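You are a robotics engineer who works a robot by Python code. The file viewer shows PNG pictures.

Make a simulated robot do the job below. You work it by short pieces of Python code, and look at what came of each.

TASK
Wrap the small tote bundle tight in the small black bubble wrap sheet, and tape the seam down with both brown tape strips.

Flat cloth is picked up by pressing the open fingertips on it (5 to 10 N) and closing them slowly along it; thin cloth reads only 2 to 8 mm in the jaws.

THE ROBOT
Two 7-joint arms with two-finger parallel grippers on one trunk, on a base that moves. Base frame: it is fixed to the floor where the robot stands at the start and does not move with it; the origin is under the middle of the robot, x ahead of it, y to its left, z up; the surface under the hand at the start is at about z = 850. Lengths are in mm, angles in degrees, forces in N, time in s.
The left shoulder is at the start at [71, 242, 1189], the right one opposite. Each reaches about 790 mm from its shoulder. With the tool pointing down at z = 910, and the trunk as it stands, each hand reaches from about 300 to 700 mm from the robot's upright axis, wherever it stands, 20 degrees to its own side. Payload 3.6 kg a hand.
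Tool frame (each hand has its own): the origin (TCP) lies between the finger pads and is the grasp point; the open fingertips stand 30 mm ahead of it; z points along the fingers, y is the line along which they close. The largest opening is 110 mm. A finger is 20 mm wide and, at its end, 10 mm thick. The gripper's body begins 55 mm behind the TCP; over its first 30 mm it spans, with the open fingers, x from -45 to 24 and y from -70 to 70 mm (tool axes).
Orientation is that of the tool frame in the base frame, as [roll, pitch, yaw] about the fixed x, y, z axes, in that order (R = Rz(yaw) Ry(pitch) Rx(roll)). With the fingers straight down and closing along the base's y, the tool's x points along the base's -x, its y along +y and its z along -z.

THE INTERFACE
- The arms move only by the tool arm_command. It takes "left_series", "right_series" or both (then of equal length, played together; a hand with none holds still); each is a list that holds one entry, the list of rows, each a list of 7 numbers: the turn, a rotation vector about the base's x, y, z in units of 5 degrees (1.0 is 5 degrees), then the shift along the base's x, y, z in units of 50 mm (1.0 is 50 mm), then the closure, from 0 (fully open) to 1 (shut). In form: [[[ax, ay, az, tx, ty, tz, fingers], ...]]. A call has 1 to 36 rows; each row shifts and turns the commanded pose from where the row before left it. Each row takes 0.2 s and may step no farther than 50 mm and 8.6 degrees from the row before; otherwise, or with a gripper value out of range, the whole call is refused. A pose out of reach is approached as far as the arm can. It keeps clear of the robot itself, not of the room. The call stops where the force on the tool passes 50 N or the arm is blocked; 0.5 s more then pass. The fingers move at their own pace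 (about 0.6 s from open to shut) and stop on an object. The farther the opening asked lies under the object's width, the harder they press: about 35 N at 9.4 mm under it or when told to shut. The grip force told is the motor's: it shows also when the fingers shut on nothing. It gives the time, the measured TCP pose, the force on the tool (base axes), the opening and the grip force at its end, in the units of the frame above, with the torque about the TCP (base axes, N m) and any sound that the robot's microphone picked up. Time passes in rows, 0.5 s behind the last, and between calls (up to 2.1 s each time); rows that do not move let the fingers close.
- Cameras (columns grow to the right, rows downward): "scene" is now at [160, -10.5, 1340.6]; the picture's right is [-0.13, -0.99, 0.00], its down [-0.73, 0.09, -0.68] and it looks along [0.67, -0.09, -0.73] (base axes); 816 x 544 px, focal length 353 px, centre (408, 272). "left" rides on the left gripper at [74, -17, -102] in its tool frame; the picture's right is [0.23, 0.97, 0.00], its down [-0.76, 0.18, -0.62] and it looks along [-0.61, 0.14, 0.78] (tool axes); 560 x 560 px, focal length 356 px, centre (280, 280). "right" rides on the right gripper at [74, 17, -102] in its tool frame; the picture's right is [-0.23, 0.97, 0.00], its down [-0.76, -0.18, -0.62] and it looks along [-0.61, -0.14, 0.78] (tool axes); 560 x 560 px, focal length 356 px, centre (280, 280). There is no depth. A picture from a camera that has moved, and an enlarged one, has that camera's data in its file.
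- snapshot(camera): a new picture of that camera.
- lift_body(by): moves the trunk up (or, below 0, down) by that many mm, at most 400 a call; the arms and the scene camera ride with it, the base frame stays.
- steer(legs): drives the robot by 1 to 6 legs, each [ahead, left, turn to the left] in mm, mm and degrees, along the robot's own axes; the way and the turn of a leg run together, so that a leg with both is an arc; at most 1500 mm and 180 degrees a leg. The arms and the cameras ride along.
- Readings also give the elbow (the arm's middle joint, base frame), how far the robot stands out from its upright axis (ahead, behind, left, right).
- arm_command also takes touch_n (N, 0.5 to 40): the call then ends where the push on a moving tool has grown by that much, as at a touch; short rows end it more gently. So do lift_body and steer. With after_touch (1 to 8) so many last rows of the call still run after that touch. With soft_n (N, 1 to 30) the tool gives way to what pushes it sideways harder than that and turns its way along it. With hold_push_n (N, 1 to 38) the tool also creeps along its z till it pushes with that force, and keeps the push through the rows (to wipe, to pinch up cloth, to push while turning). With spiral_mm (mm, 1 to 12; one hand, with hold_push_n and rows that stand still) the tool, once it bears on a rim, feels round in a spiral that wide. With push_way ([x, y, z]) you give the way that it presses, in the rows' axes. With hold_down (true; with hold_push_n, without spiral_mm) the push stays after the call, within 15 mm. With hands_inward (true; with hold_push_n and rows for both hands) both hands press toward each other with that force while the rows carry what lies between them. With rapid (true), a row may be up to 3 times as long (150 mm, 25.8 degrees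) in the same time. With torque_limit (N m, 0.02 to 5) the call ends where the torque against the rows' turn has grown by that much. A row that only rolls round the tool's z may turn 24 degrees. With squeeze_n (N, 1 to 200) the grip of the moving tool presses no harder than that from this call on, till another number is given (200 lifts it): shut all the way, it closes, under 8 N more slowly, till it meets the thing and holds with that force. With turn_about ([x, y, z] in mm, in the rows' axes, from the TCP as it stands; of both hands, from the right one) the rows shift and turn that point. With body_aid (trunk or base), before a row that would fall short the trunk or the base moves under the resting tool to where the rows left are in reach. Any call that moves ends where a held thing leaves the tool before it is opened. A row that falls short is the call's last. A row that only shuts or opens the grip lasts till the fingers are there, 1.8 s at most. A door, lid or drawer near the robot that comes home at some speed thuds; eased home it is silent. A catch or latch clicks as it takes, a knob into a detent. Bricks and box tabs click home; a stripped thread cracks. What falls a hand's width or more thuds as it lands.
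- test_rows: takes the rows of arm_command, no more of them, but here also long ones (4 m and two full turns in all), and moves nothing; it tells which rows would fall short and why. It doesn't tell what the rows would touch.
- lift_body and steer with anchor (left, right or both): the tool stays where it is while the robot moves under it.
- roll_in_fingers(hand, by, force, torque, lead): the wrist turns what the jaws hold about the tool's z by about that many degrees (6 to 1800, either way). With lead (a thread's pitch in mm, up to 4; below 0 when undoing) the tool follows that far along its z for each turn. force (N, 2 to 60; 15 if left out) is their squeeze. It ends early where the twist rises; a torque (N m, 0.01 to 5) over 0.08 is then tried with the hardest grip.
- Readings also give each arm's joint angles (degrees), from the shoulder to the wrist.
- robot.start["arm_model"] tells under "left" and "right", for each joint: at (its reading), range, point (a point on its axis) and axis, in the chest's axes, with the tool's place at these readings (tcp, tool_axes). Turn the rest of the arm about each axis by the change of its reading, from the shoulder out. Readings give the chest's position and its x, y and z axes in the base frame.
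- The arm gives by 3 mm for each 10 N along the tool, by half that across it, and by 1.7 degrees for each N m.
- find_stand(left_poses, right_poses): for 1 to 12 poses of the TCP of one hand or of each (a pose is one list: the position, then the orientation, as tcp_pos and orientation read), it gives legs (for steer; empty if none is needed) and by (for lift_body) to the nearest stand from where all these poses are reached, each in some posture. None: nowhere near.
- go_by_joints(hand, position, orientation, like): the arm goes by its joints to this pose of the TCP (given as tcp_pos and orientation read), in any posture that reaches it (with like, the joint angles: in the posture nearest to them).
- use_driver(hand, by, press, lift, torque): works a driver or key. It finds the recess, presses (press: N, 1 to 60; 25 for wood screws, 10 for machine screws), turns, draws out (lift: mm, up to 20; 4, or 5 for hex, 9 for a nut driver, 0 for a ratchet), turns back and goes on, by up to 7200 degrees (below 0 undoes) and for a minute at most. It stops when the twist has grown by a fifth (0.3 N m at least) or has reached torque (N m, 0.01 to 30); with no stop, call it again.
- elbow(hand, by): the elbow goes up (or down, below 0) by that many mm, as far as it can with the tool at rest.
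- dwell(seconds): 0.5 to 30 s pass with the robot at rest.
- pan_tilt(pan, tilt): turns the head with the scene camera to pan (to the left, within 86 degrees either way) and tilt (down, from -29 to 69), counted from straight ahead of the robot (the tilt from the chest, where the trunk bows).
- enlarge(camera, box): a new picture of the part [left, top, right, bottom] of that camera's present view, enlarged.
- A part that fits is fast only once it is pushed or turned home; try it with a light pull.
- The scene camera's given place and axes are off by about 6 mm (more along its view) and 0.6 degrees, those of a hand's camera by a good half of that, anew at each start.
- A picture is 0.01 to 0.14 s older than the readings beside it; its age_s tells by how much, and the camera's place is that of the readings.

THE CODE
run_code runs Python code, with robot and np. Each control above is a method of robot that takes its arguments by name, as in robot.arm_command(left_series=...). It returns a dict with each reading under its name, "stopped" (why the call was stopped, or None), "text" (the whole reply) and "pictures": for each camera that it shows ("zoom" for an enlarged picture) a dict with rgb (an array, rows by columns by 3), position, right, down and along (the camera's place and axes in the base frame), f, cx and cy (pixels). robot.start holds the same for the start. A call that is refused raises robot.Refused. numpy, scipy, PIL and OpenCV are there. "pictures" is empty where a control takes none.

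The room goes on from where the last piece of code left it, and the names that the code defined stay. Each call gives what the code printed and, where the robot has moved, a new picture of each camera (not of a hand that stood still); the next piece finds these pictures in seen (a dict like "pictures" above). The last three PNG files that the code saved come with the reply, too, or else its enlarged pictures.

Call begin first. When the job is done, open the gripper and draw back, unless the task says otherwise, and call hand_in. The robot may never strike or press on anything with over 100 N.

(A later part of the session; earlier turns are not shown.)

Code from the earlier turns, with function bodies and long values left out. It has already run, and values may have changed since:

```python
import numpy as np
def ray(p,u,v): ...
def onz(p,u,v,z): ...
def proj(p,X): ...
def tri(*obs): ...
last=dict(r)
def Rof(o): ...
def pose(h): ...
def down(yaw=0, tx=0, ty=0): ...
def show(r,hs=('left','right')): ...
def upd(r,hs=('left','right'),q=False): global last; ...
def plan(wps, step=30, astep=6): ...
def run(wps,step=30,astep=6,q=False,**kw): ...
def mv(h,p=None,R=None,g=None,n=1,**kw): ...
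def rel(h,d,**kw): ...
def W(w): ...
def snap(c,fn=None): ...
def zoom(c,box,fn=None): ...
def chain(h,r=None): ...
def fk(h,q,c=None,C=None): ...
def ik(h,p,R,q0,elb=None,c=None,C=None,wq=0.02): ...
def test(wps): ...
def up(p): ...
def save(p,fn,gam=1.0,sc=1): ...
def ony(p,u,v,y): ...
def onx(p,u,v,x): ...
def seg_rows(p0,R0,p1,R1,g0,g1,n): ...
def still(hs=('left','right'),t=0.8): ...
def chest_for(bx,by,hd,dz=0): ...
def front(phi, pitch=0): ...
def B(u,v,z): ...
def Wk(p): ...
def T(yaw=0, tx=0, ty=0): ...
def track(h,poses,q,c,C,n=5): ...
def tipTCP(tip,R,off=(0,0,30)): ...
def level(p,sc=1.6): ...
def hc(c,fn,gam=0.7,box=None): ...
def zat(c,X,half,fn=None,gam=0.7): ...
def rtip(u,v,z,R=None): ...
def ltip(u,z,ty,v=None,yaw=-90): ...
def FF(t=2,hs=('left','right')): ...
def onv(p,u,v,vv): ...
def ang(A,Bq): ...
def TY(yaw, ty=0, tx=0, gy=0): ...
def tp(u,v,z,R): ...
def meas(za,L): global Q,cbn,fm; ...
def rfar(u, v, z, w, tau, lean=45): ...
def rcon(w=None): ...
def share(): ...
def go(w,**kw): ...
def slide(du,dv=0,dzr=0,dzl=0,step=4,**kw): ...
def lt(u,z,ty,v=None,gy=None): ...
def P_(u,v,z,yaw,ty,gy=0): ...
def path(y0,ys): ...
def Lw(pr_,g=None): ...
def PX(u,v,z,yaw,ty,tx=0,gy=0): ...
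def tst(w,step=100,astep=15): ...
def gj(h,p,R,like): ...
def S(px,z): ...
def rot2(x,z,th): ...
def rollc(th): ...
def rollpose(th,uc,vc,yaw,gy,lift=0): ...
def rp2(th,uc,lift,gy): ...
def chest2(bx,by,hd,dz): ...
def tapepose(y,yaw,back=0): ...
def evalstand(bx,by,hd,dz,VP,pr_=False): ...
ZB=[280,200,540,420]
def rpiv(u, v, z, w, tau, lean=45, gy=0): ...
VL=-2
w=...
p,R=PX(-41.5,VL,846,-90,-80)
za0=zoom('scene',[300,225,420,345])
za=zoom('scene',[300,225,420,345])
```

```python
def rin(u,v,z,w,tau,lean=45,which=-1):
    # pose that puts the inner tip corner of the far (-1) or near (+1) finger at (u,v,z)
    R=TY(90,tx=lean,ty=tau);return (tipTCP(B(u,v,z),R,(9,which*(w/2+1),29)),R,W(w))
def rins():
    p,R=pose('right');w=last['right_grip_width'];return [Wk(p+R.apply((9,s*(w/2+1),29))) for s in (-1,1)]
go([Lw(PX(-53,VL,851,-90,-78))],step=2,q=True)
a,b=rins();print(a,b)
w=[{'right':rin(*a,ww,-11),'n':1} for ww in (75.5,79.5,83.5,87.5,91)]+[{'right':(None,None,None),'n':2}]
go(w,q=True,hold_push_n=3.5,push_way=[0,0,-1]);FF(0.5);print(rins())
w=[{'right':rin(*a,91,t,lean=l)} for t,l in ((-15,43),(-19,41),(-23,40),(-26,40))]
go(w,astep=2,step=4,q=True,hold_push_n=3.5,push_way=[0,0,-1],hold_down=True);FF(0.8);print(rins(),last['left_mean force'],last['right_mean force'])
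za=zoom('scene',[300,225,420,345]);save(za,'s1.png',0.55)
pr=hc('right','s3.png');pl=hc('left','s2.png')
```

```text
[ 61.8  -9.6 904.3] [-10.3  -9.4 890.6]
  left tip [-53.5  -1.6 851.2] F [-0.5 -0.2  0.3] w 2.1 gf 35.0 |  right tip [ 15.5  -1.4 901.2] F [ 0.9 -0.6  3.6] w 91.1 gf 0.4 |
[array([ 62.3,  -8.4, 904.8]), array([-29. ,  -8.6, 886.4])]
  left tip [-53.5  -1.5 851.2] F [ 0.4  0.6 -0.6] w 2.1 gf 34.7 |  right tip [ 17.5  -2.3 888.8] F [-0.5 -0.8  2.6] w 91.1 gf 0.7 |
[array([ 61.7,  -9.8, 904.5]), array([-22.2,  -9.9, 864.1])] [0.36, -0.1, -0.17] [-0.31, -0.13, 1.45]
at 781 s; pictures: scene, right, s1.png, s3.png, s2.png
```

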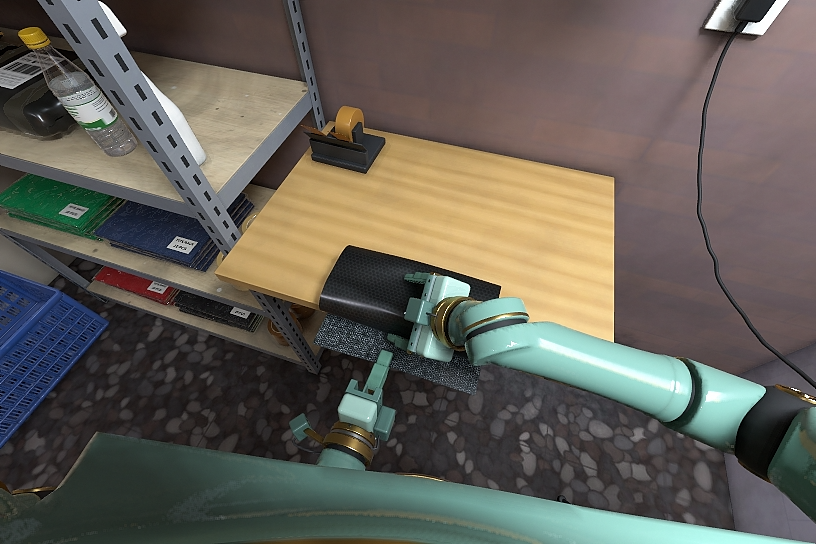

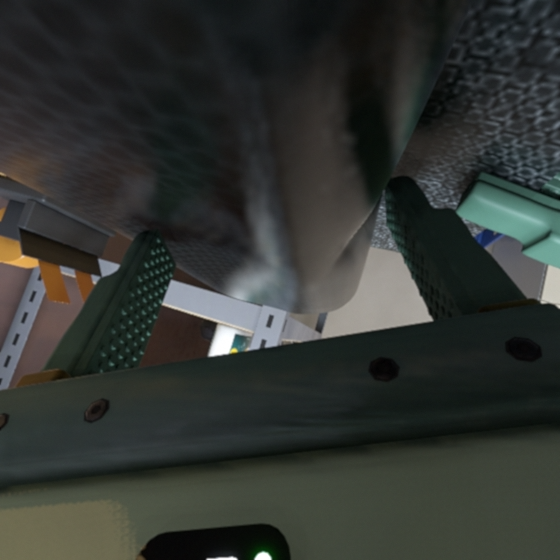

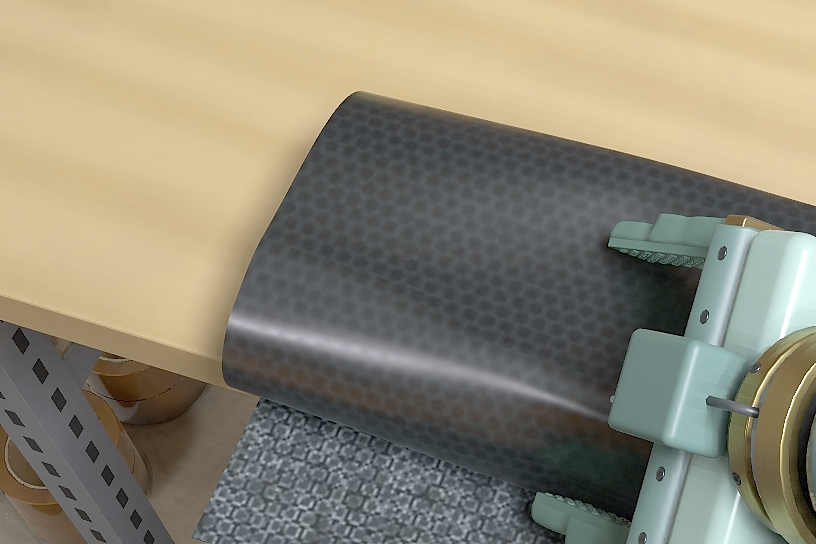

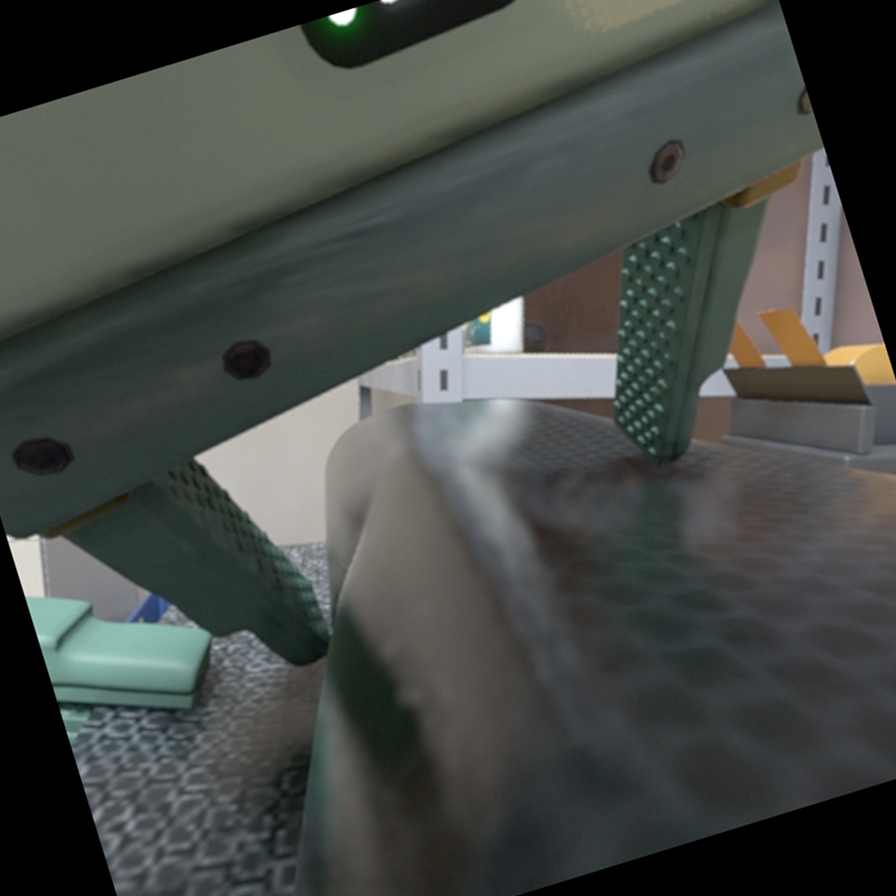

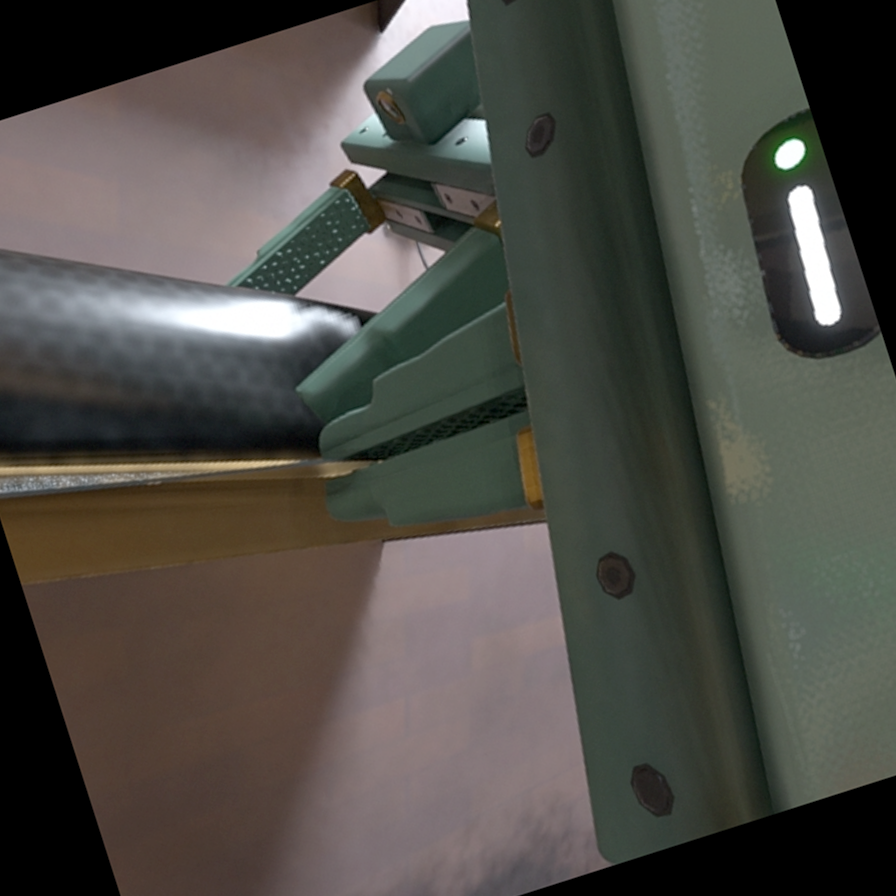

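```python
a,b=rins();bz=864.5
for u in (-20,-15,-10,-5,0):
    go([{'right':rin(u,-8,bz,91,-29,lean=39,which=1)}],step=2.5,astep=2,q=True);r=upd(robot.dwell(seconds=0.8),q=True)
    print(u,rins()[1],last['left_mean force'],last['right_mean force'])
    if last['left_mean force'][0]>3: break
za=zoom('scene',[300,225,420,345]);save(za,'s1.png',0.55)
pr=hc('right','s3.png');pl=hc('left','s2.png')
```

```text
-20 [-19.2  -8.4 863.4] [-0.14, 0.12, 0.16] [-0.46, 0.02, 0.15]
-15 [-15.4  -8.6 864.2] [0.16, -0.15, -0.05] [-0.5, -0.52, 0.23]
-10 [-10.6  -8.  864.6] [0.4, 0.34, 0.2] [-0.79, -0.02, 0.43]
-5 [ -5.8  -7.4 864.1] [0.41, 0.38, 0.12] [-0.63, -0.05, 0.25]
0 [  0.9  -7.5 864.3] [1.13, 0.03, -0.19] [-0.74, -0.14, 0.23]
at 789 s; pictures: scene, right, s1.png, s3.png, s2.png
```

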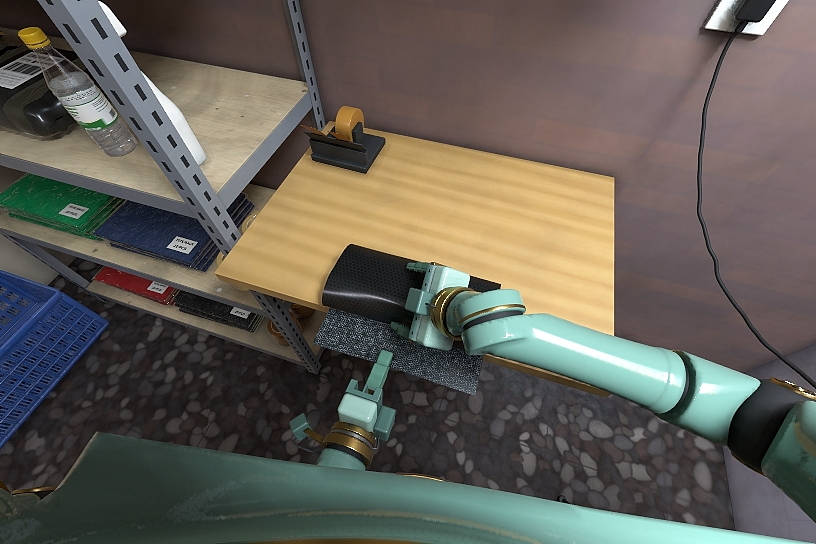

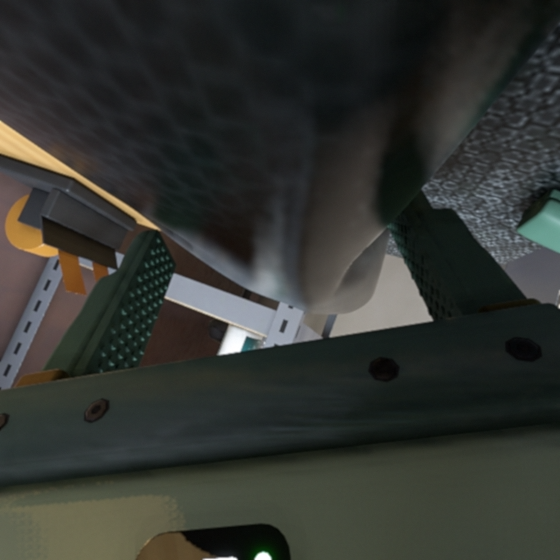

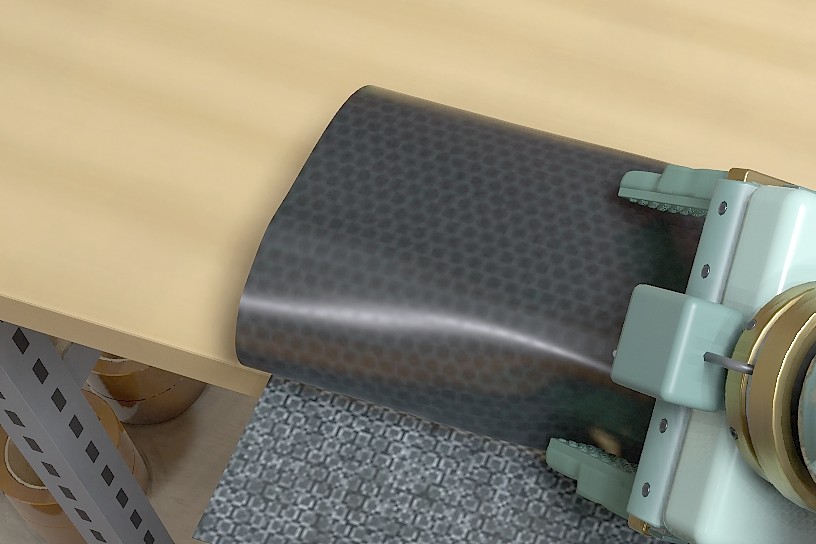

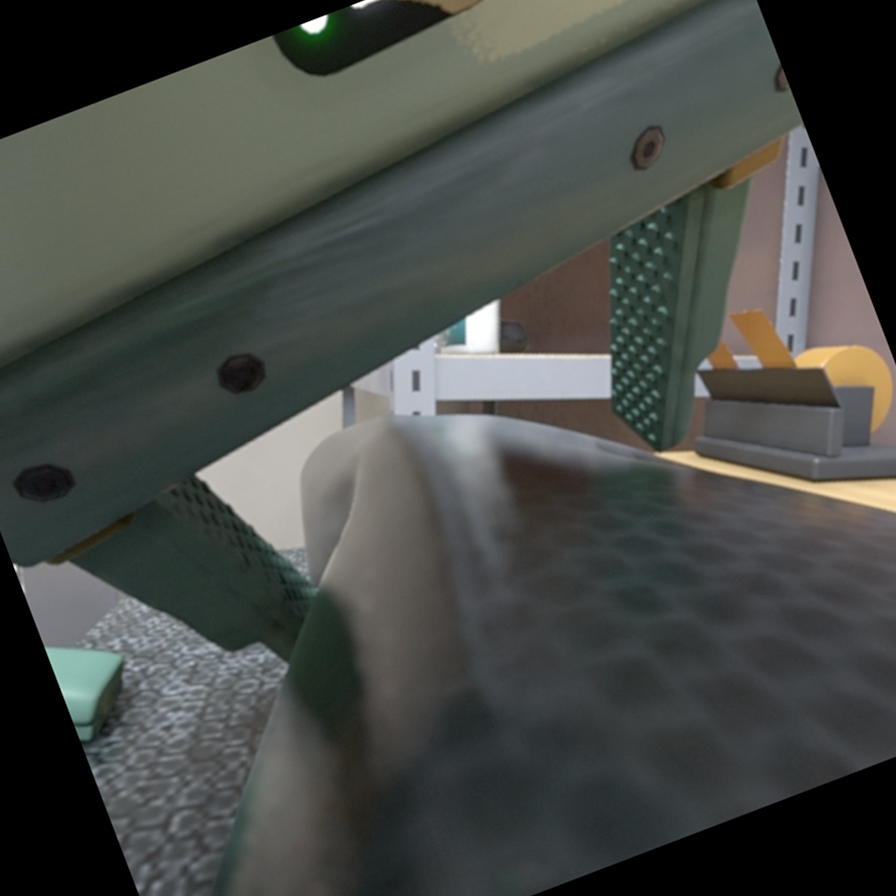

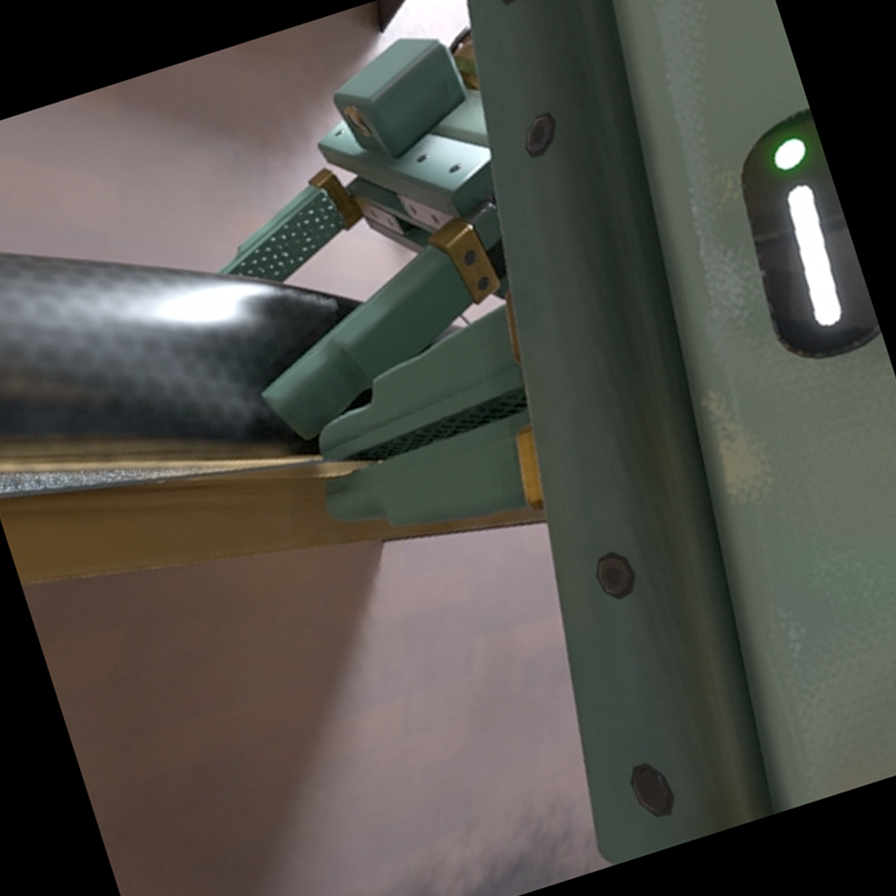

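```python
done=False
for u in (-58,-63,-68,-73):
    go([Lw(PX(u,VL,851,-90,-74))],step=2.5,q=True);r=upd(robot.dwell(seconds=0.8),q=True)
    print('L',u,last['left_mean force'],last['right_mean force'])
    if last['left_mean force'][0]>2.7: done=True;break
za=zoom('scene',ZB);save(za,'s1.png',0.55)
pr=hc('right','s3.png');pl=hc('left','s2.png')
```

```text
L -58 [1.05, 0.04, 0.32] [-0.72, 0.08, 0.02]
L -63 [1.5, 0.28, -0.44] [-0.86, -0.14, 0.24]
L -68 [1.37, 0.08, -0.09] [-1.07, 0.31, 0.32]
L -73 [2.37, 0.13, -0.08] [-2.22, -0.38, 1.08]
at 796 s; pictures: scene, left, s1.png, s3.png, s2.png
```

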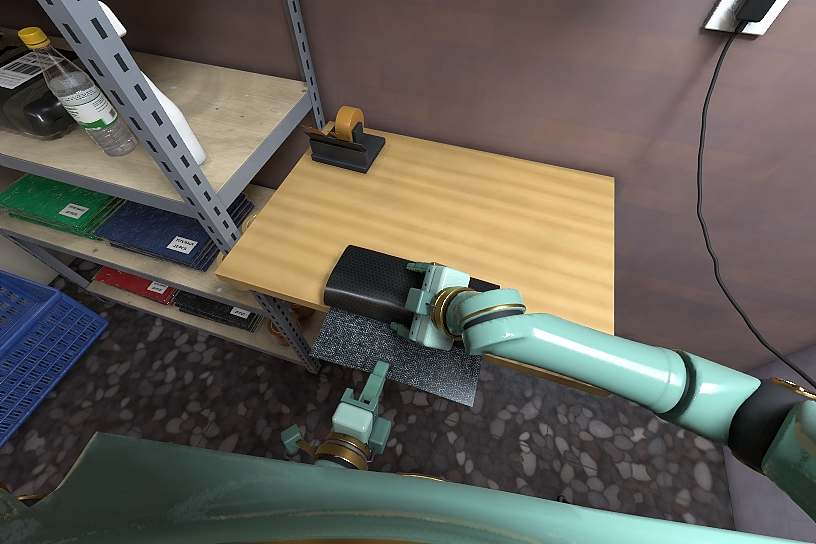

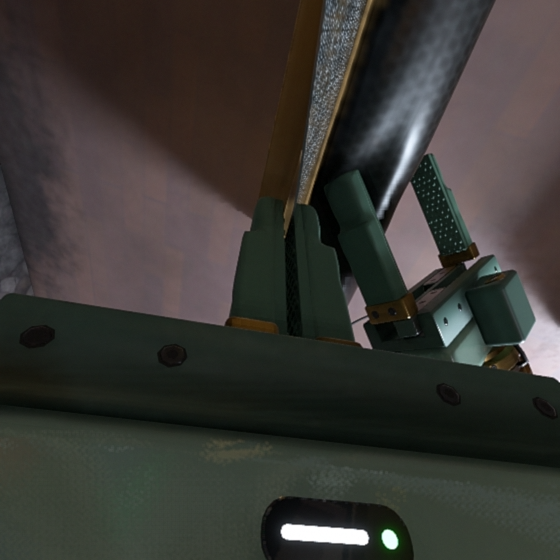

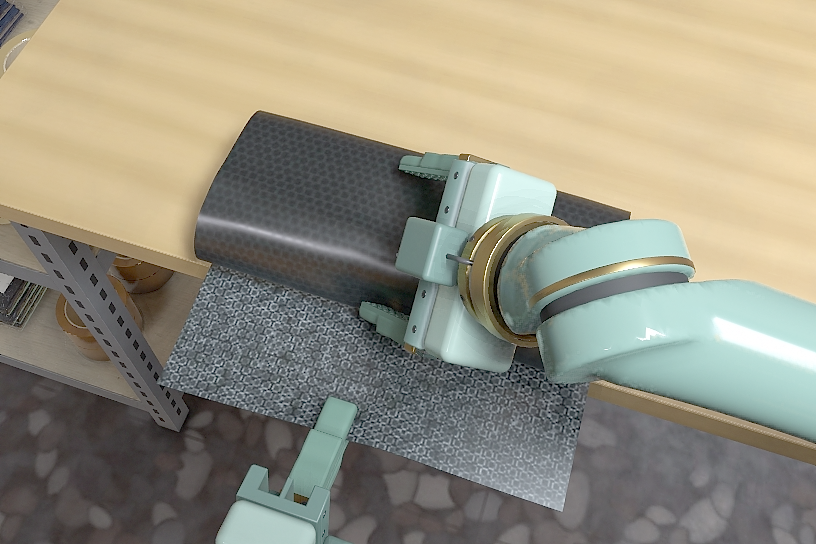

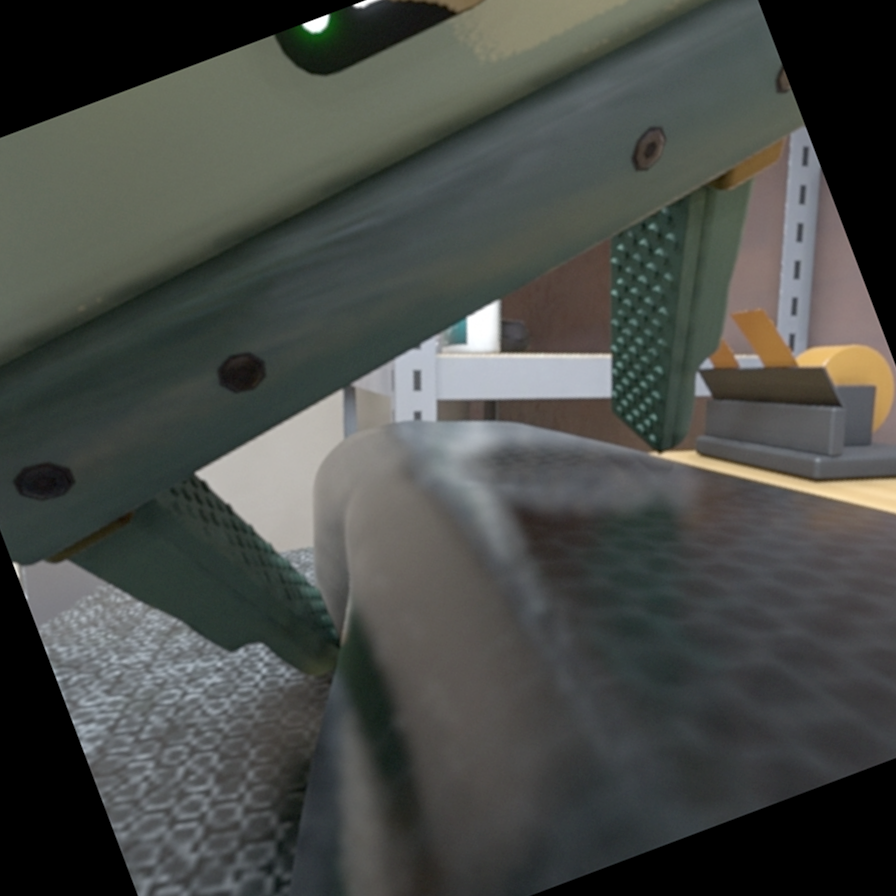

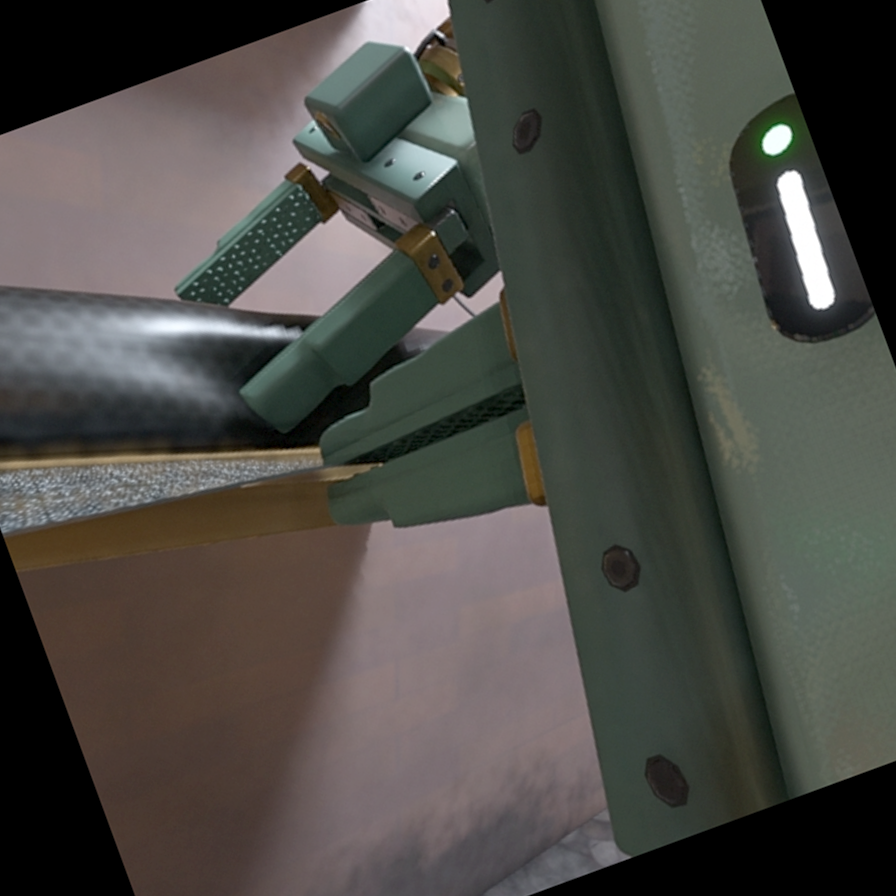

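```python
for u in (2.5,4.5,6.5):
    go([{'right':rin(u,-8,bz,91,-29,lean=39,which=1)}],step=1,astep=2,q=True);r=upd(robot.dwell(seconds=1),q=True)
    print(u,rins()[1],last['left_mean force'],last['right_mean force'])
    if last['left_mean force'][0]>3.6: break
za=zoom('scene',ZB);save(za,'s1.png',0.55)
pr=hc('right','s3.png');pl=hc('left','s2.png')
```

```text
2.5 [  2.7  -8.3 864.9] [4.05, 0.26, -0.07] [-4.31, -0.5, 0.93]
at 798 s; pictures: scene, right, s1.png, s3.png, s2.png
```

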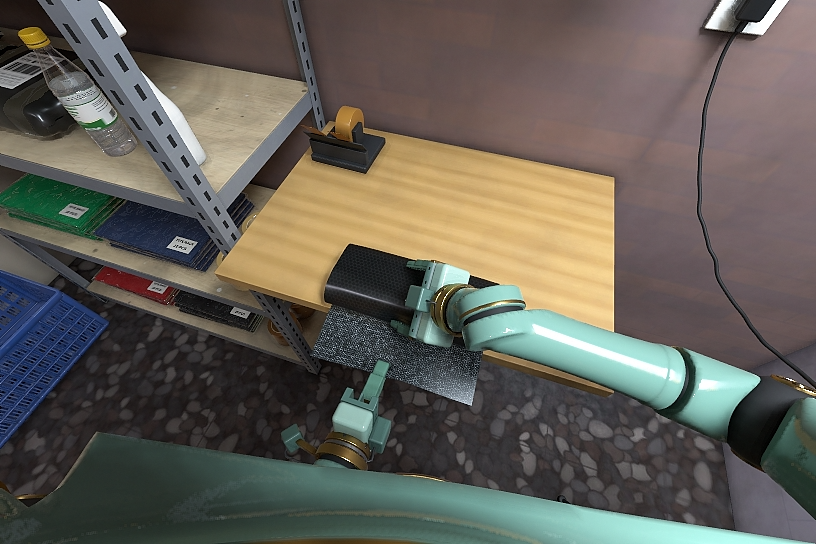

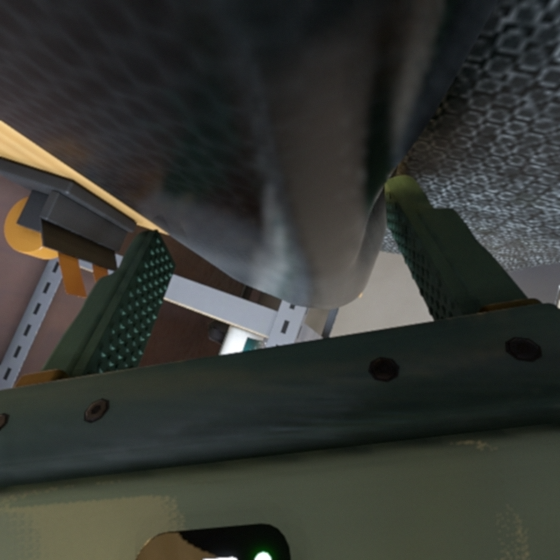

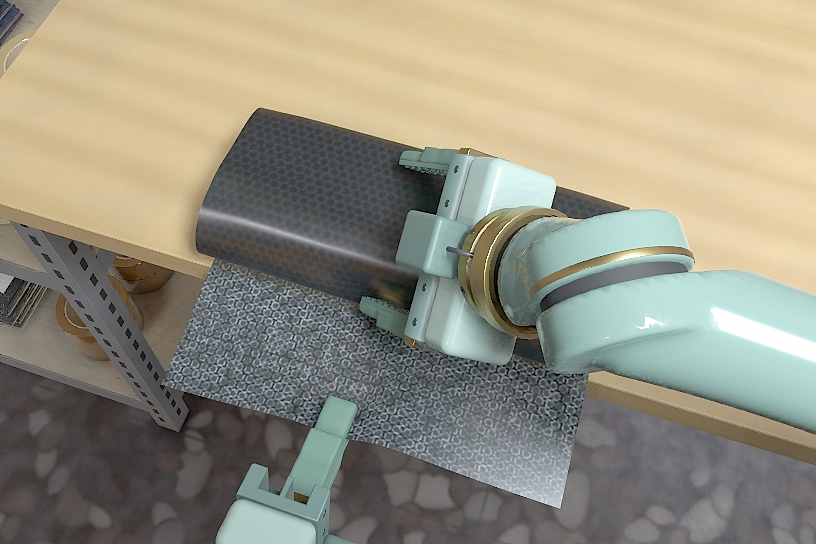

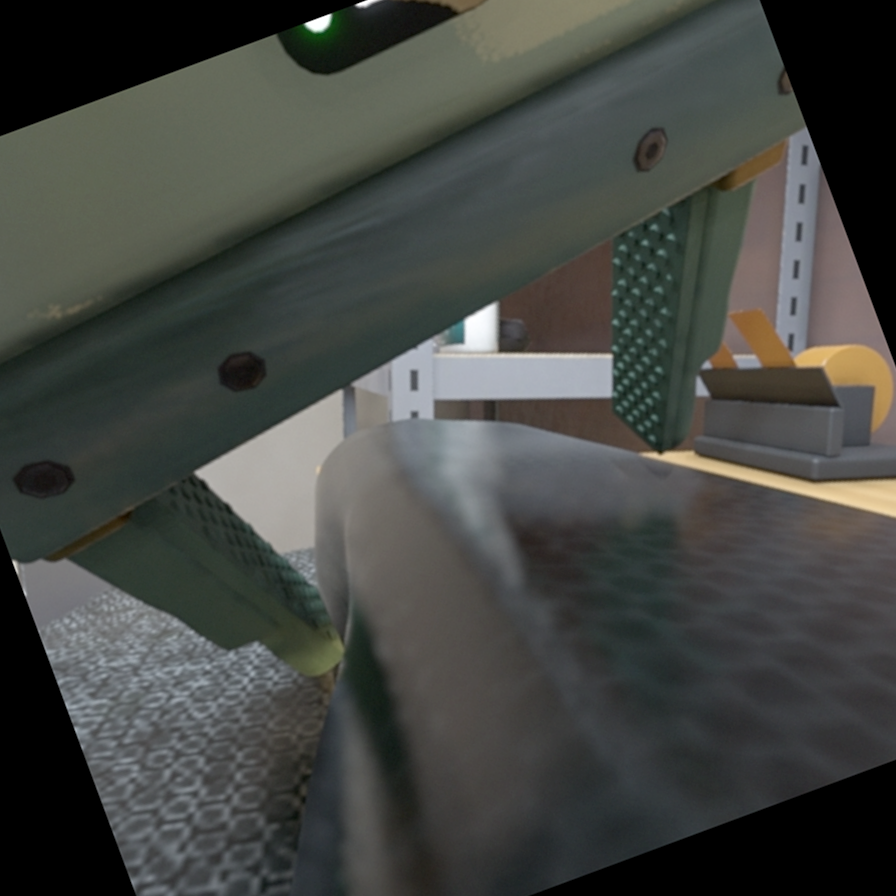

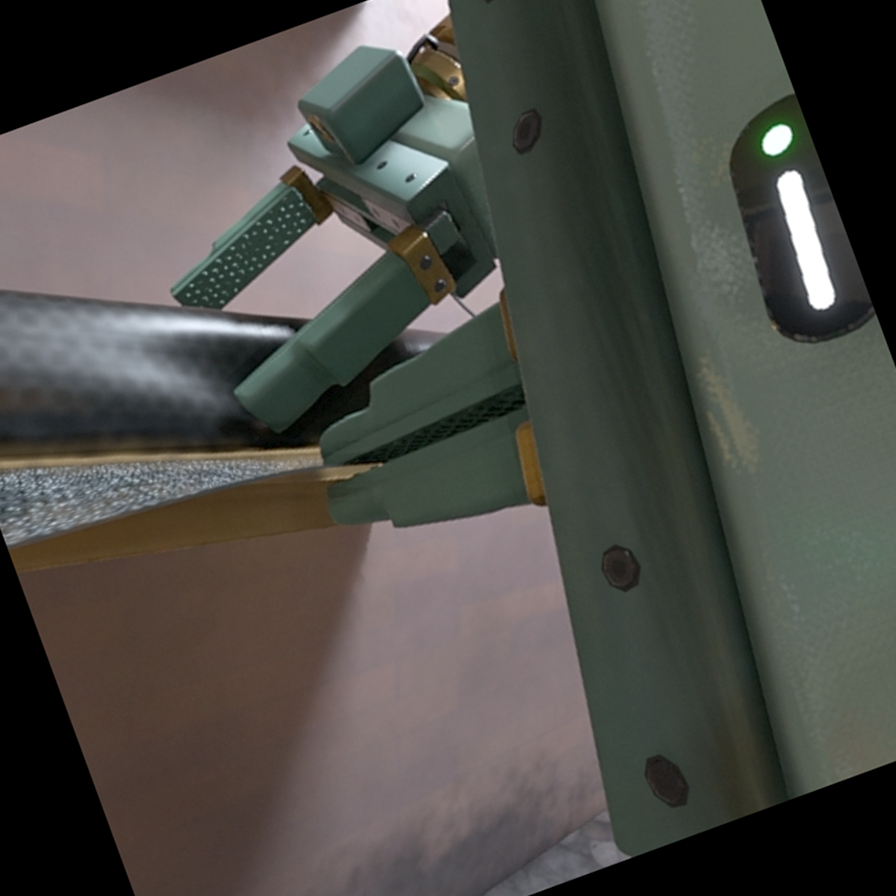

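```python
a,b=rins();print(a,b)
for ww in (87.3,83.6,80):
    go([{'right':rin(2.0,-8,bz,ww,-29.5,lean=39,which=1),'n':2}],q=True);r=upd(robot.dwell(seconds=0.6),q=True)
    print(ww,rins(),last['left_mean force'],last['right_mean force'])
for t in (-28.5,-27.5,-26.5):
    if last['right_mean force'][2]>3.5: break
    go([{'right':rin(2.3,-8,bz,80,t,lean=39,which=1),'n':2}],q=True);r=upd(robot.dwell(seconds=0.6),q=True)
    print(t,rins(),last['left_mean force'],last['right_mean force'])
pr=hc('right','s3.png')
```

```text
[ 84.7  -8.3 910.2] [  2.7  -8.3 864.9]
87.3 [array([ 81.8,  -7.5, 909.3]), array([  3.5,  -7.1, 864.7])] [3.97, 0.49, -0.2] [-3.32, -0.27, 1.96]
83.6 [array([ 77.2,  -7.9, 905.4]), array([  2.2,  -8.1, 863.4])] [2.47, -0.11, 0.15] [-1.97, 0.36, 0.83]
80 [array([ 75.9,  -6.8, 904.8]), array([  4.3,  -6.9, 863.9])] [3.11, -0.11, 0.16] [-2.5, -0.43, 1.27]
-28.5 [array([ 73.3, -10.1, 905. ]), array([  1.3, -10.1, 864.9])] [1.64, -0.5, 0.12] [-1.06, 0.44, 1.65]
-27.5 [array([ 73.7,  -8.4, 904.7]), array([  0.6,  -8.2, 866.6])] [1.48, 0.44, 0.29] [-1.73, -1.33, 5.68]
at 805 s; pictures: scene, right, s3.png
```

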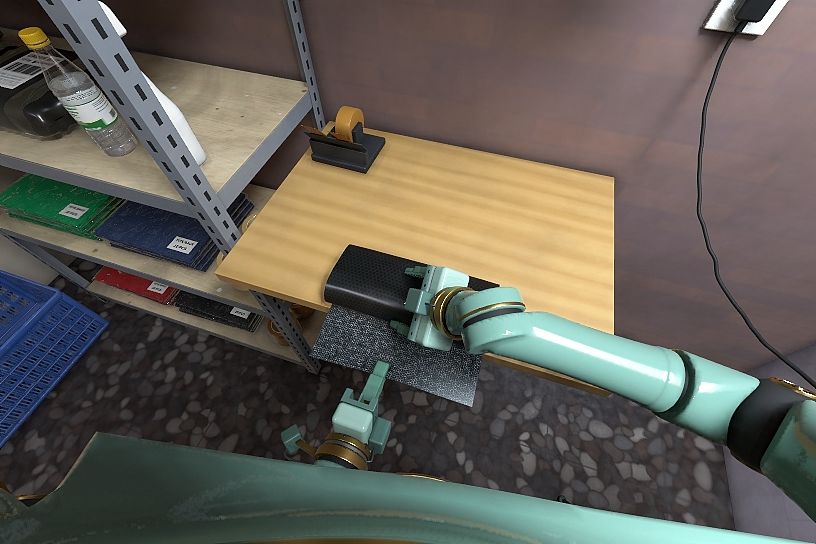

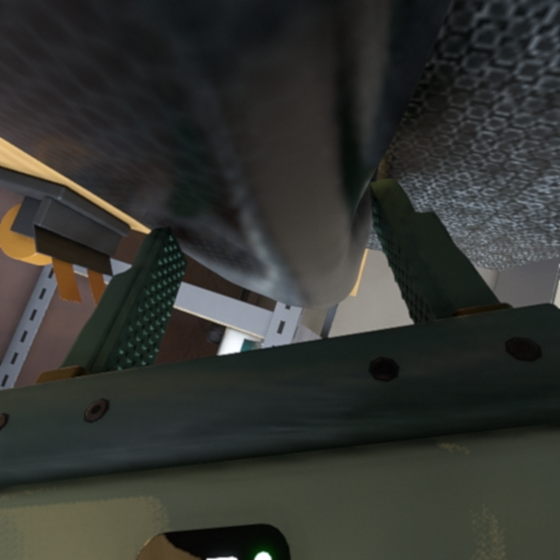

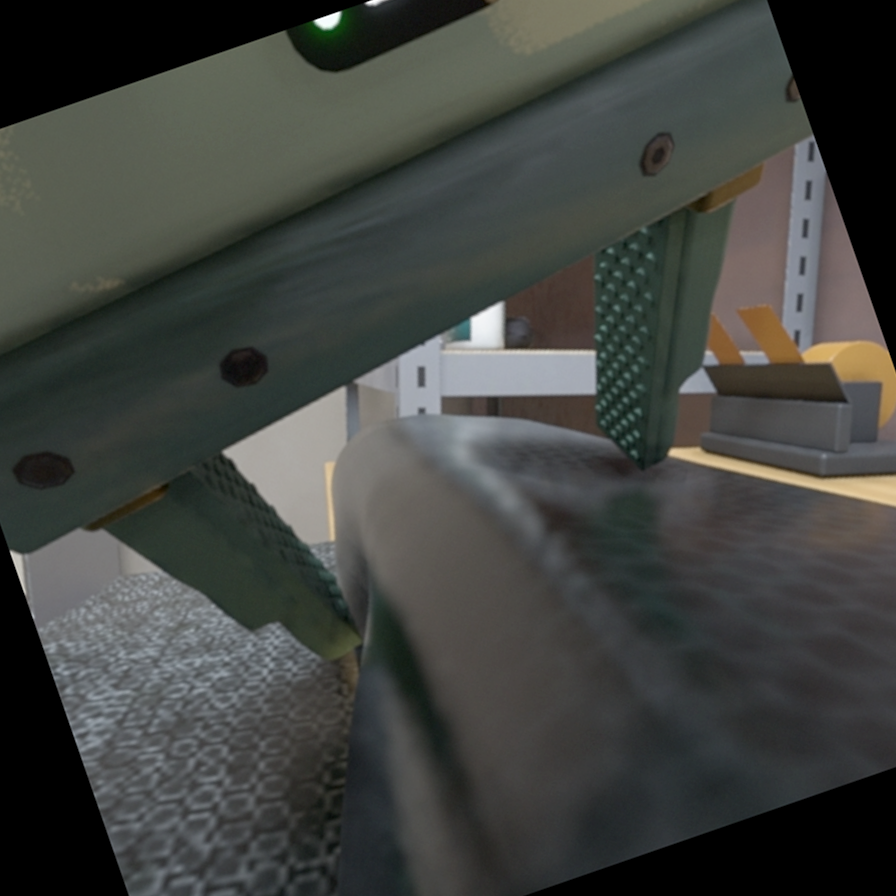

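```python
for u in (-75,-77,-78.5):
    go([Lw(PX(u,VL,851,-90,-74))],step=1,q=True);r=upd(robot.dwell(seconds=0.8),q=True)
    print('L',u,last['left_mean force'],last['right_mean force'])
    if last['left_mean force'][0]>3.8: break
a,b=rins();print(a,b)
w=[{'right':rin(*a,80,t,lean=l)} for t,l in ((-22,40),(-15,42),(-8,44),(0,45))]
go(w,astep=2.5,step=5,q=True,hold_push_n=7,push_way=[0,0,-1],hold_down=True);FF(0.8);print(rins(),last['left_mean force'],last['right_mean force'])
za=zoom('scene',ZB);save(za,'s1.png',0.55)
pr=hc('right','s3.png');pl=hc('left','s2.png')
```

```text
L -75 [4.06, 0.18, 0.18] [-2.65, -1.16, 6.04]
[ 73.8  -6.5 903.7] [  0.7  -6.3 865.6]
  left tip [-76.2  -0.1 852.3] F [ 2.8 -0.9  0. ] w 2.1 gf 34.8 |  right tip [ 34.7   0.1 909. ] F [0.3 0.5 7.9] w 79.7 gf 0.1 |
[array([ 75.5,  -6.9, 903.7]), array([ -6.1,  -6.9, 903. ])] [2.28, -0.15, 0.33] [-0.14, 0.05, 8.73]
at 810 s; pictures: scene, right, s1.png, s3.png, s2.png
```

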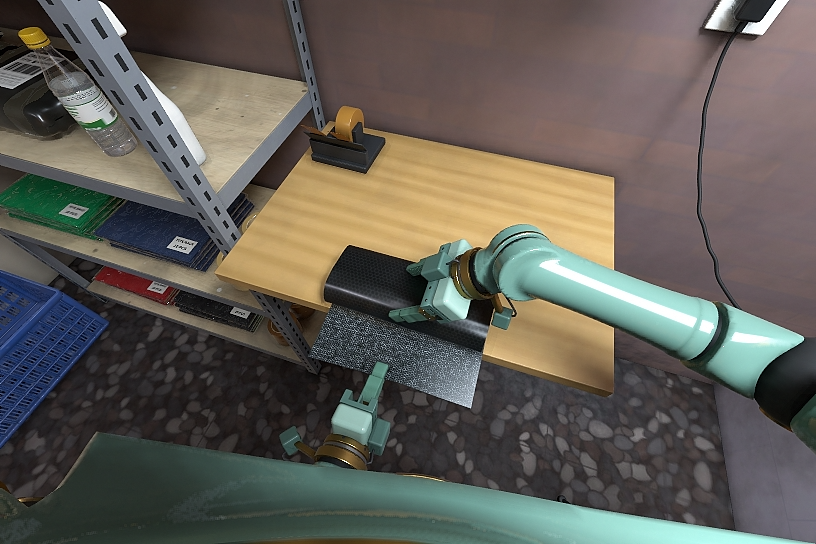

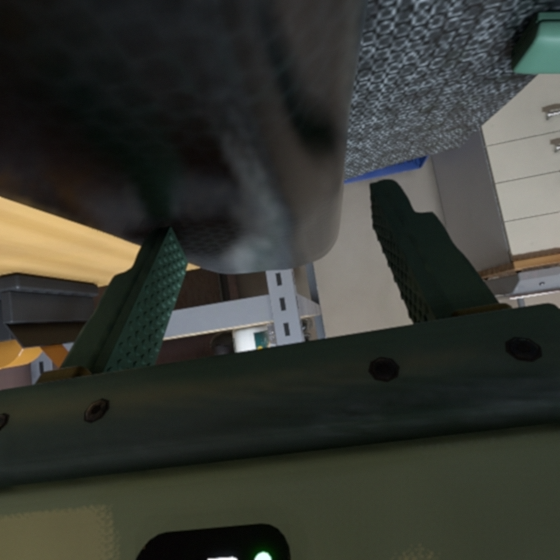

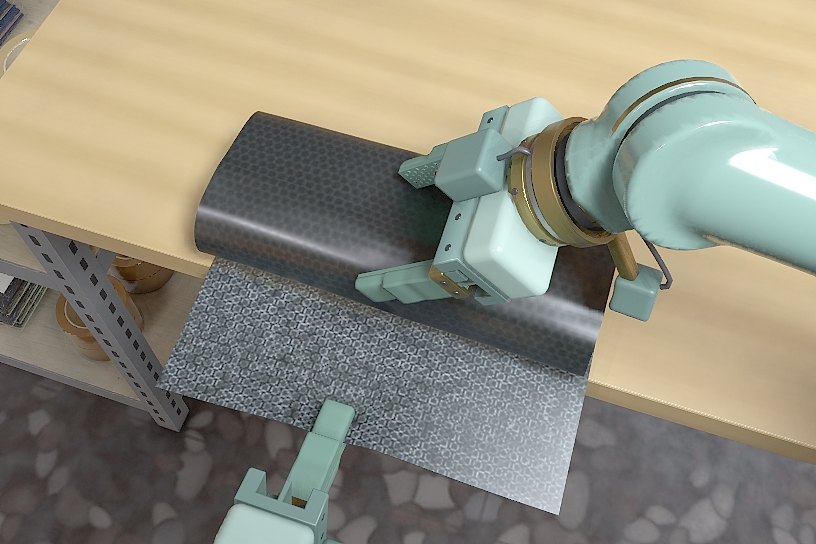

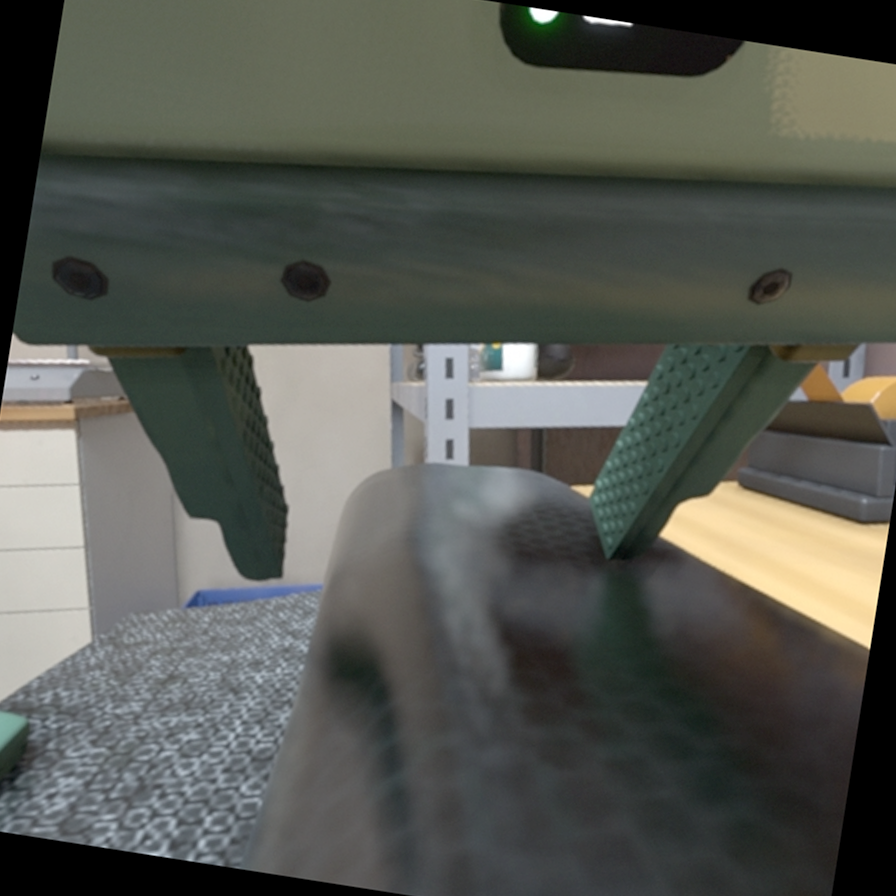

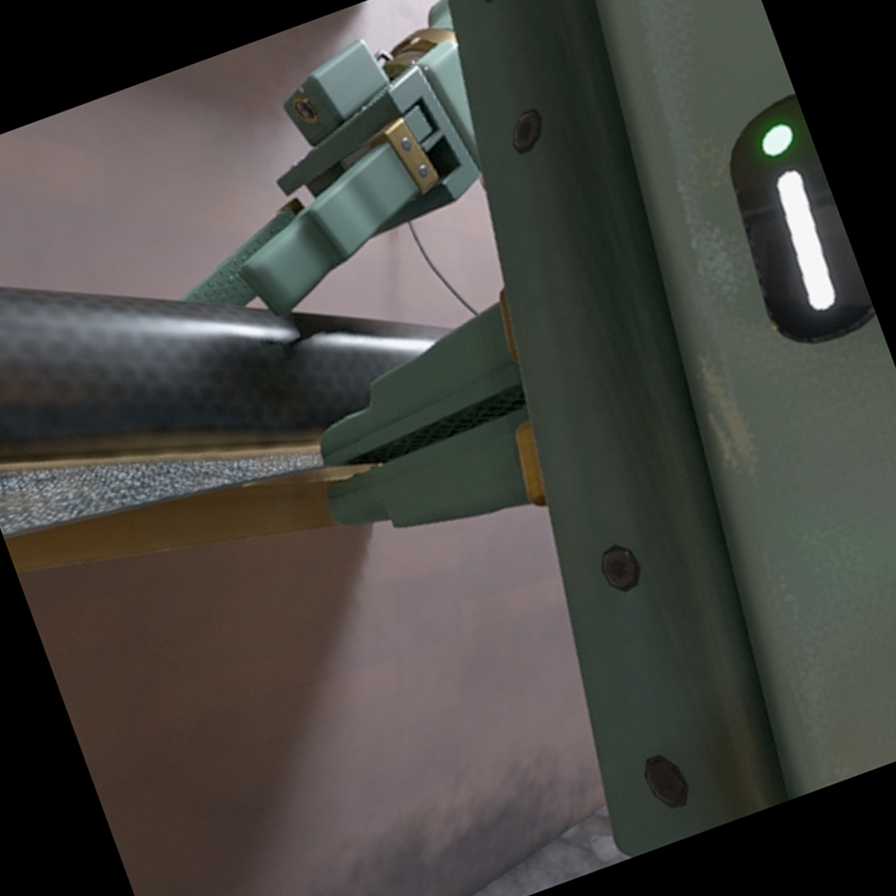

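```python
a,b=rcon();print(a)
go([{'right':rfar(*a,80,t)} for t in (4,8,12)],astep=2.5,step=5,q=True,hold_push_n=8,push_way=[0,0,-1]);FF(0.4)
a2,b=rcon();a[2]=a2[2]-1.2
ws=np.linspace(80,0,21)[1:]
go([{'right':rfar(*a,ww,12),'n':1} for ww in ws]+[{'right':(None,None,None),'n':2}],q=True,hold_push_n=8,push_way=[0,0,-1]);FF(0.5);print(rcon())
go([{'right':rfar(*a,0,t,lean=l)} for t,l in ((18,46),(24,47),(30,48))],astep=2.5,step=5,q=True,hold_push_n=7,push_way=[0,0,-1],hold_down=True);FF(0.8);print(rcon(),last['left_mean force'],last['right_mean force'])
za=zoom('scene',ZB);save(za,'s1.png',0.55)
pr=hc('right','s3.png');pl=hc('left','s2.png')
```

```text
[ 82.5  -6.9 903.7]
Traceback (most recent call last):
  File "code161", line 2, in <module>
    go([{'right':rfar(*a,80,t)} for t in (4,8,12)],astep=2.5,step=5,q=True,hold_push_n=8,push_way=[0,0,-1]);FF(0.4)
                                                                                                            ~~^^^^^
  File "code55", line 3, in FF
    r=robot.dwell(seconds=t);upd(r,q=True)
Refused: 0.4 is not a number from 0.5 to 30
at 812 s; pictures: scene, right
```

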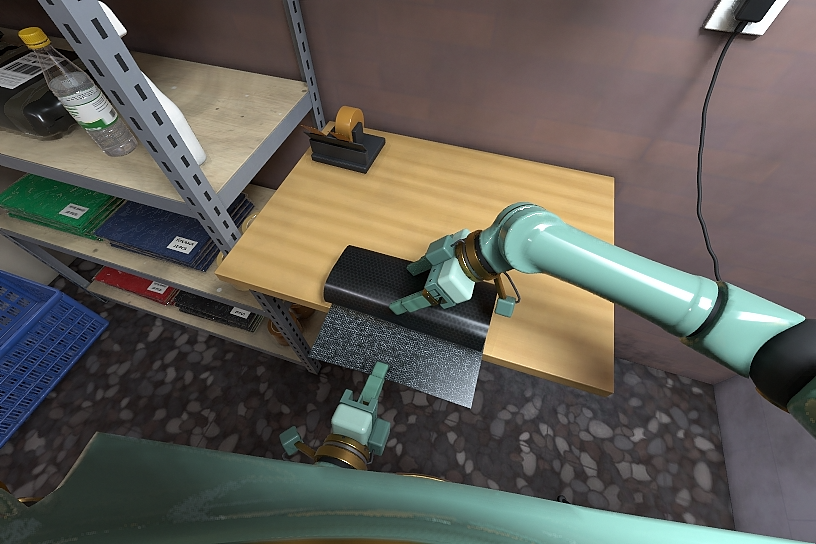

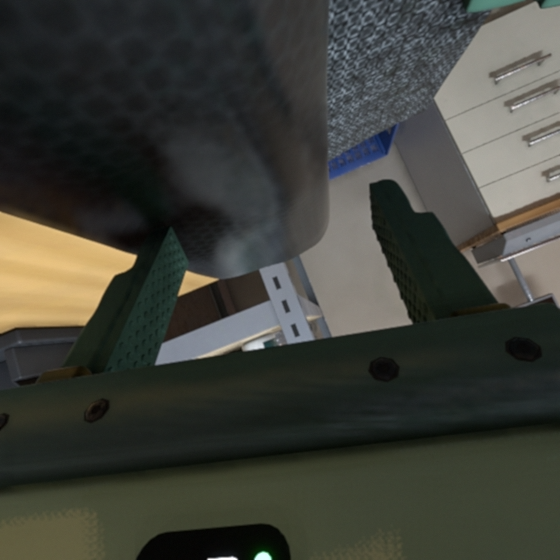

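```python
FF(0.5);a,b=rcon();print(a,last['right_mean force'])
ws=np.linspace(80,0,21)[1:]
go([{'right':rfar(*a,ww,12),'n':1} for ww in ws]+[{'right':(None,None,None),'n':2}],q=True,hold_push_n=8,push_way=[0,0,-1]);FF(0.5);print(rcon(),last['right_mean force'])
a,b=rcon()
go([{'right':rfar(*a,0,t,lean=l)} for t,l in ((18,46),(24,47),(30,48))],astep=2.5,step=5,q=True,hold_push_n=7,push_way=[0,0,-1],hold_down=True);FF(0.8);print(rcon(),last['left_mean force'],last['right_mean force'])
za=zoom('scene',ZB);save(za,'s1.png',0.55)
pr=hc('right','s3.png');pl=hc('left','s2.png')
```

```text
left tip [-76.3  -0.3 852.3] F [2.7 0.5 0.3] w 2.1 gf 35.2 |  right tip [ 35.9   1.  919. ] F [ 0.1 -1.5 10.9] w 79.4 gf 0.1 |
[ 81.3  -6.2 903.4] [-0.11, -1.46, 10.96]
  left tip [-76.2  -2.6 853.4] F [ 0.5  0.4 -0.2] w 2.1 gf 34.7 |  right tip [ 74.6   0.7 909.4] F [-1.9 -1.2  8.8] w 0.0 gf 27.2 |
(array([ 81.2,  -6.4, 902.2]), array([ 65.6,  -6.5, 905.7])) [-1.71, -1.24, 9.21]
  left tip [-76.   -2.5 853.3] F [ 0.4  0.3 -0.6] w 2.1 gf 35.1 |  right tip [ 77.8  -1.1 912.1] F [-1.1 -0.4  6.3] w 0.0 gf 26.5 |
(array([ 81.7,  -7.8, 902.8]), array([ 67.9,  -7.9, 910.9])) [-0.13, -0.09, -0.25] [-0.86, -0.6, 7.88]
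at 820 s; pictures: scene, right, s1.png, s3.png, s2.png
```

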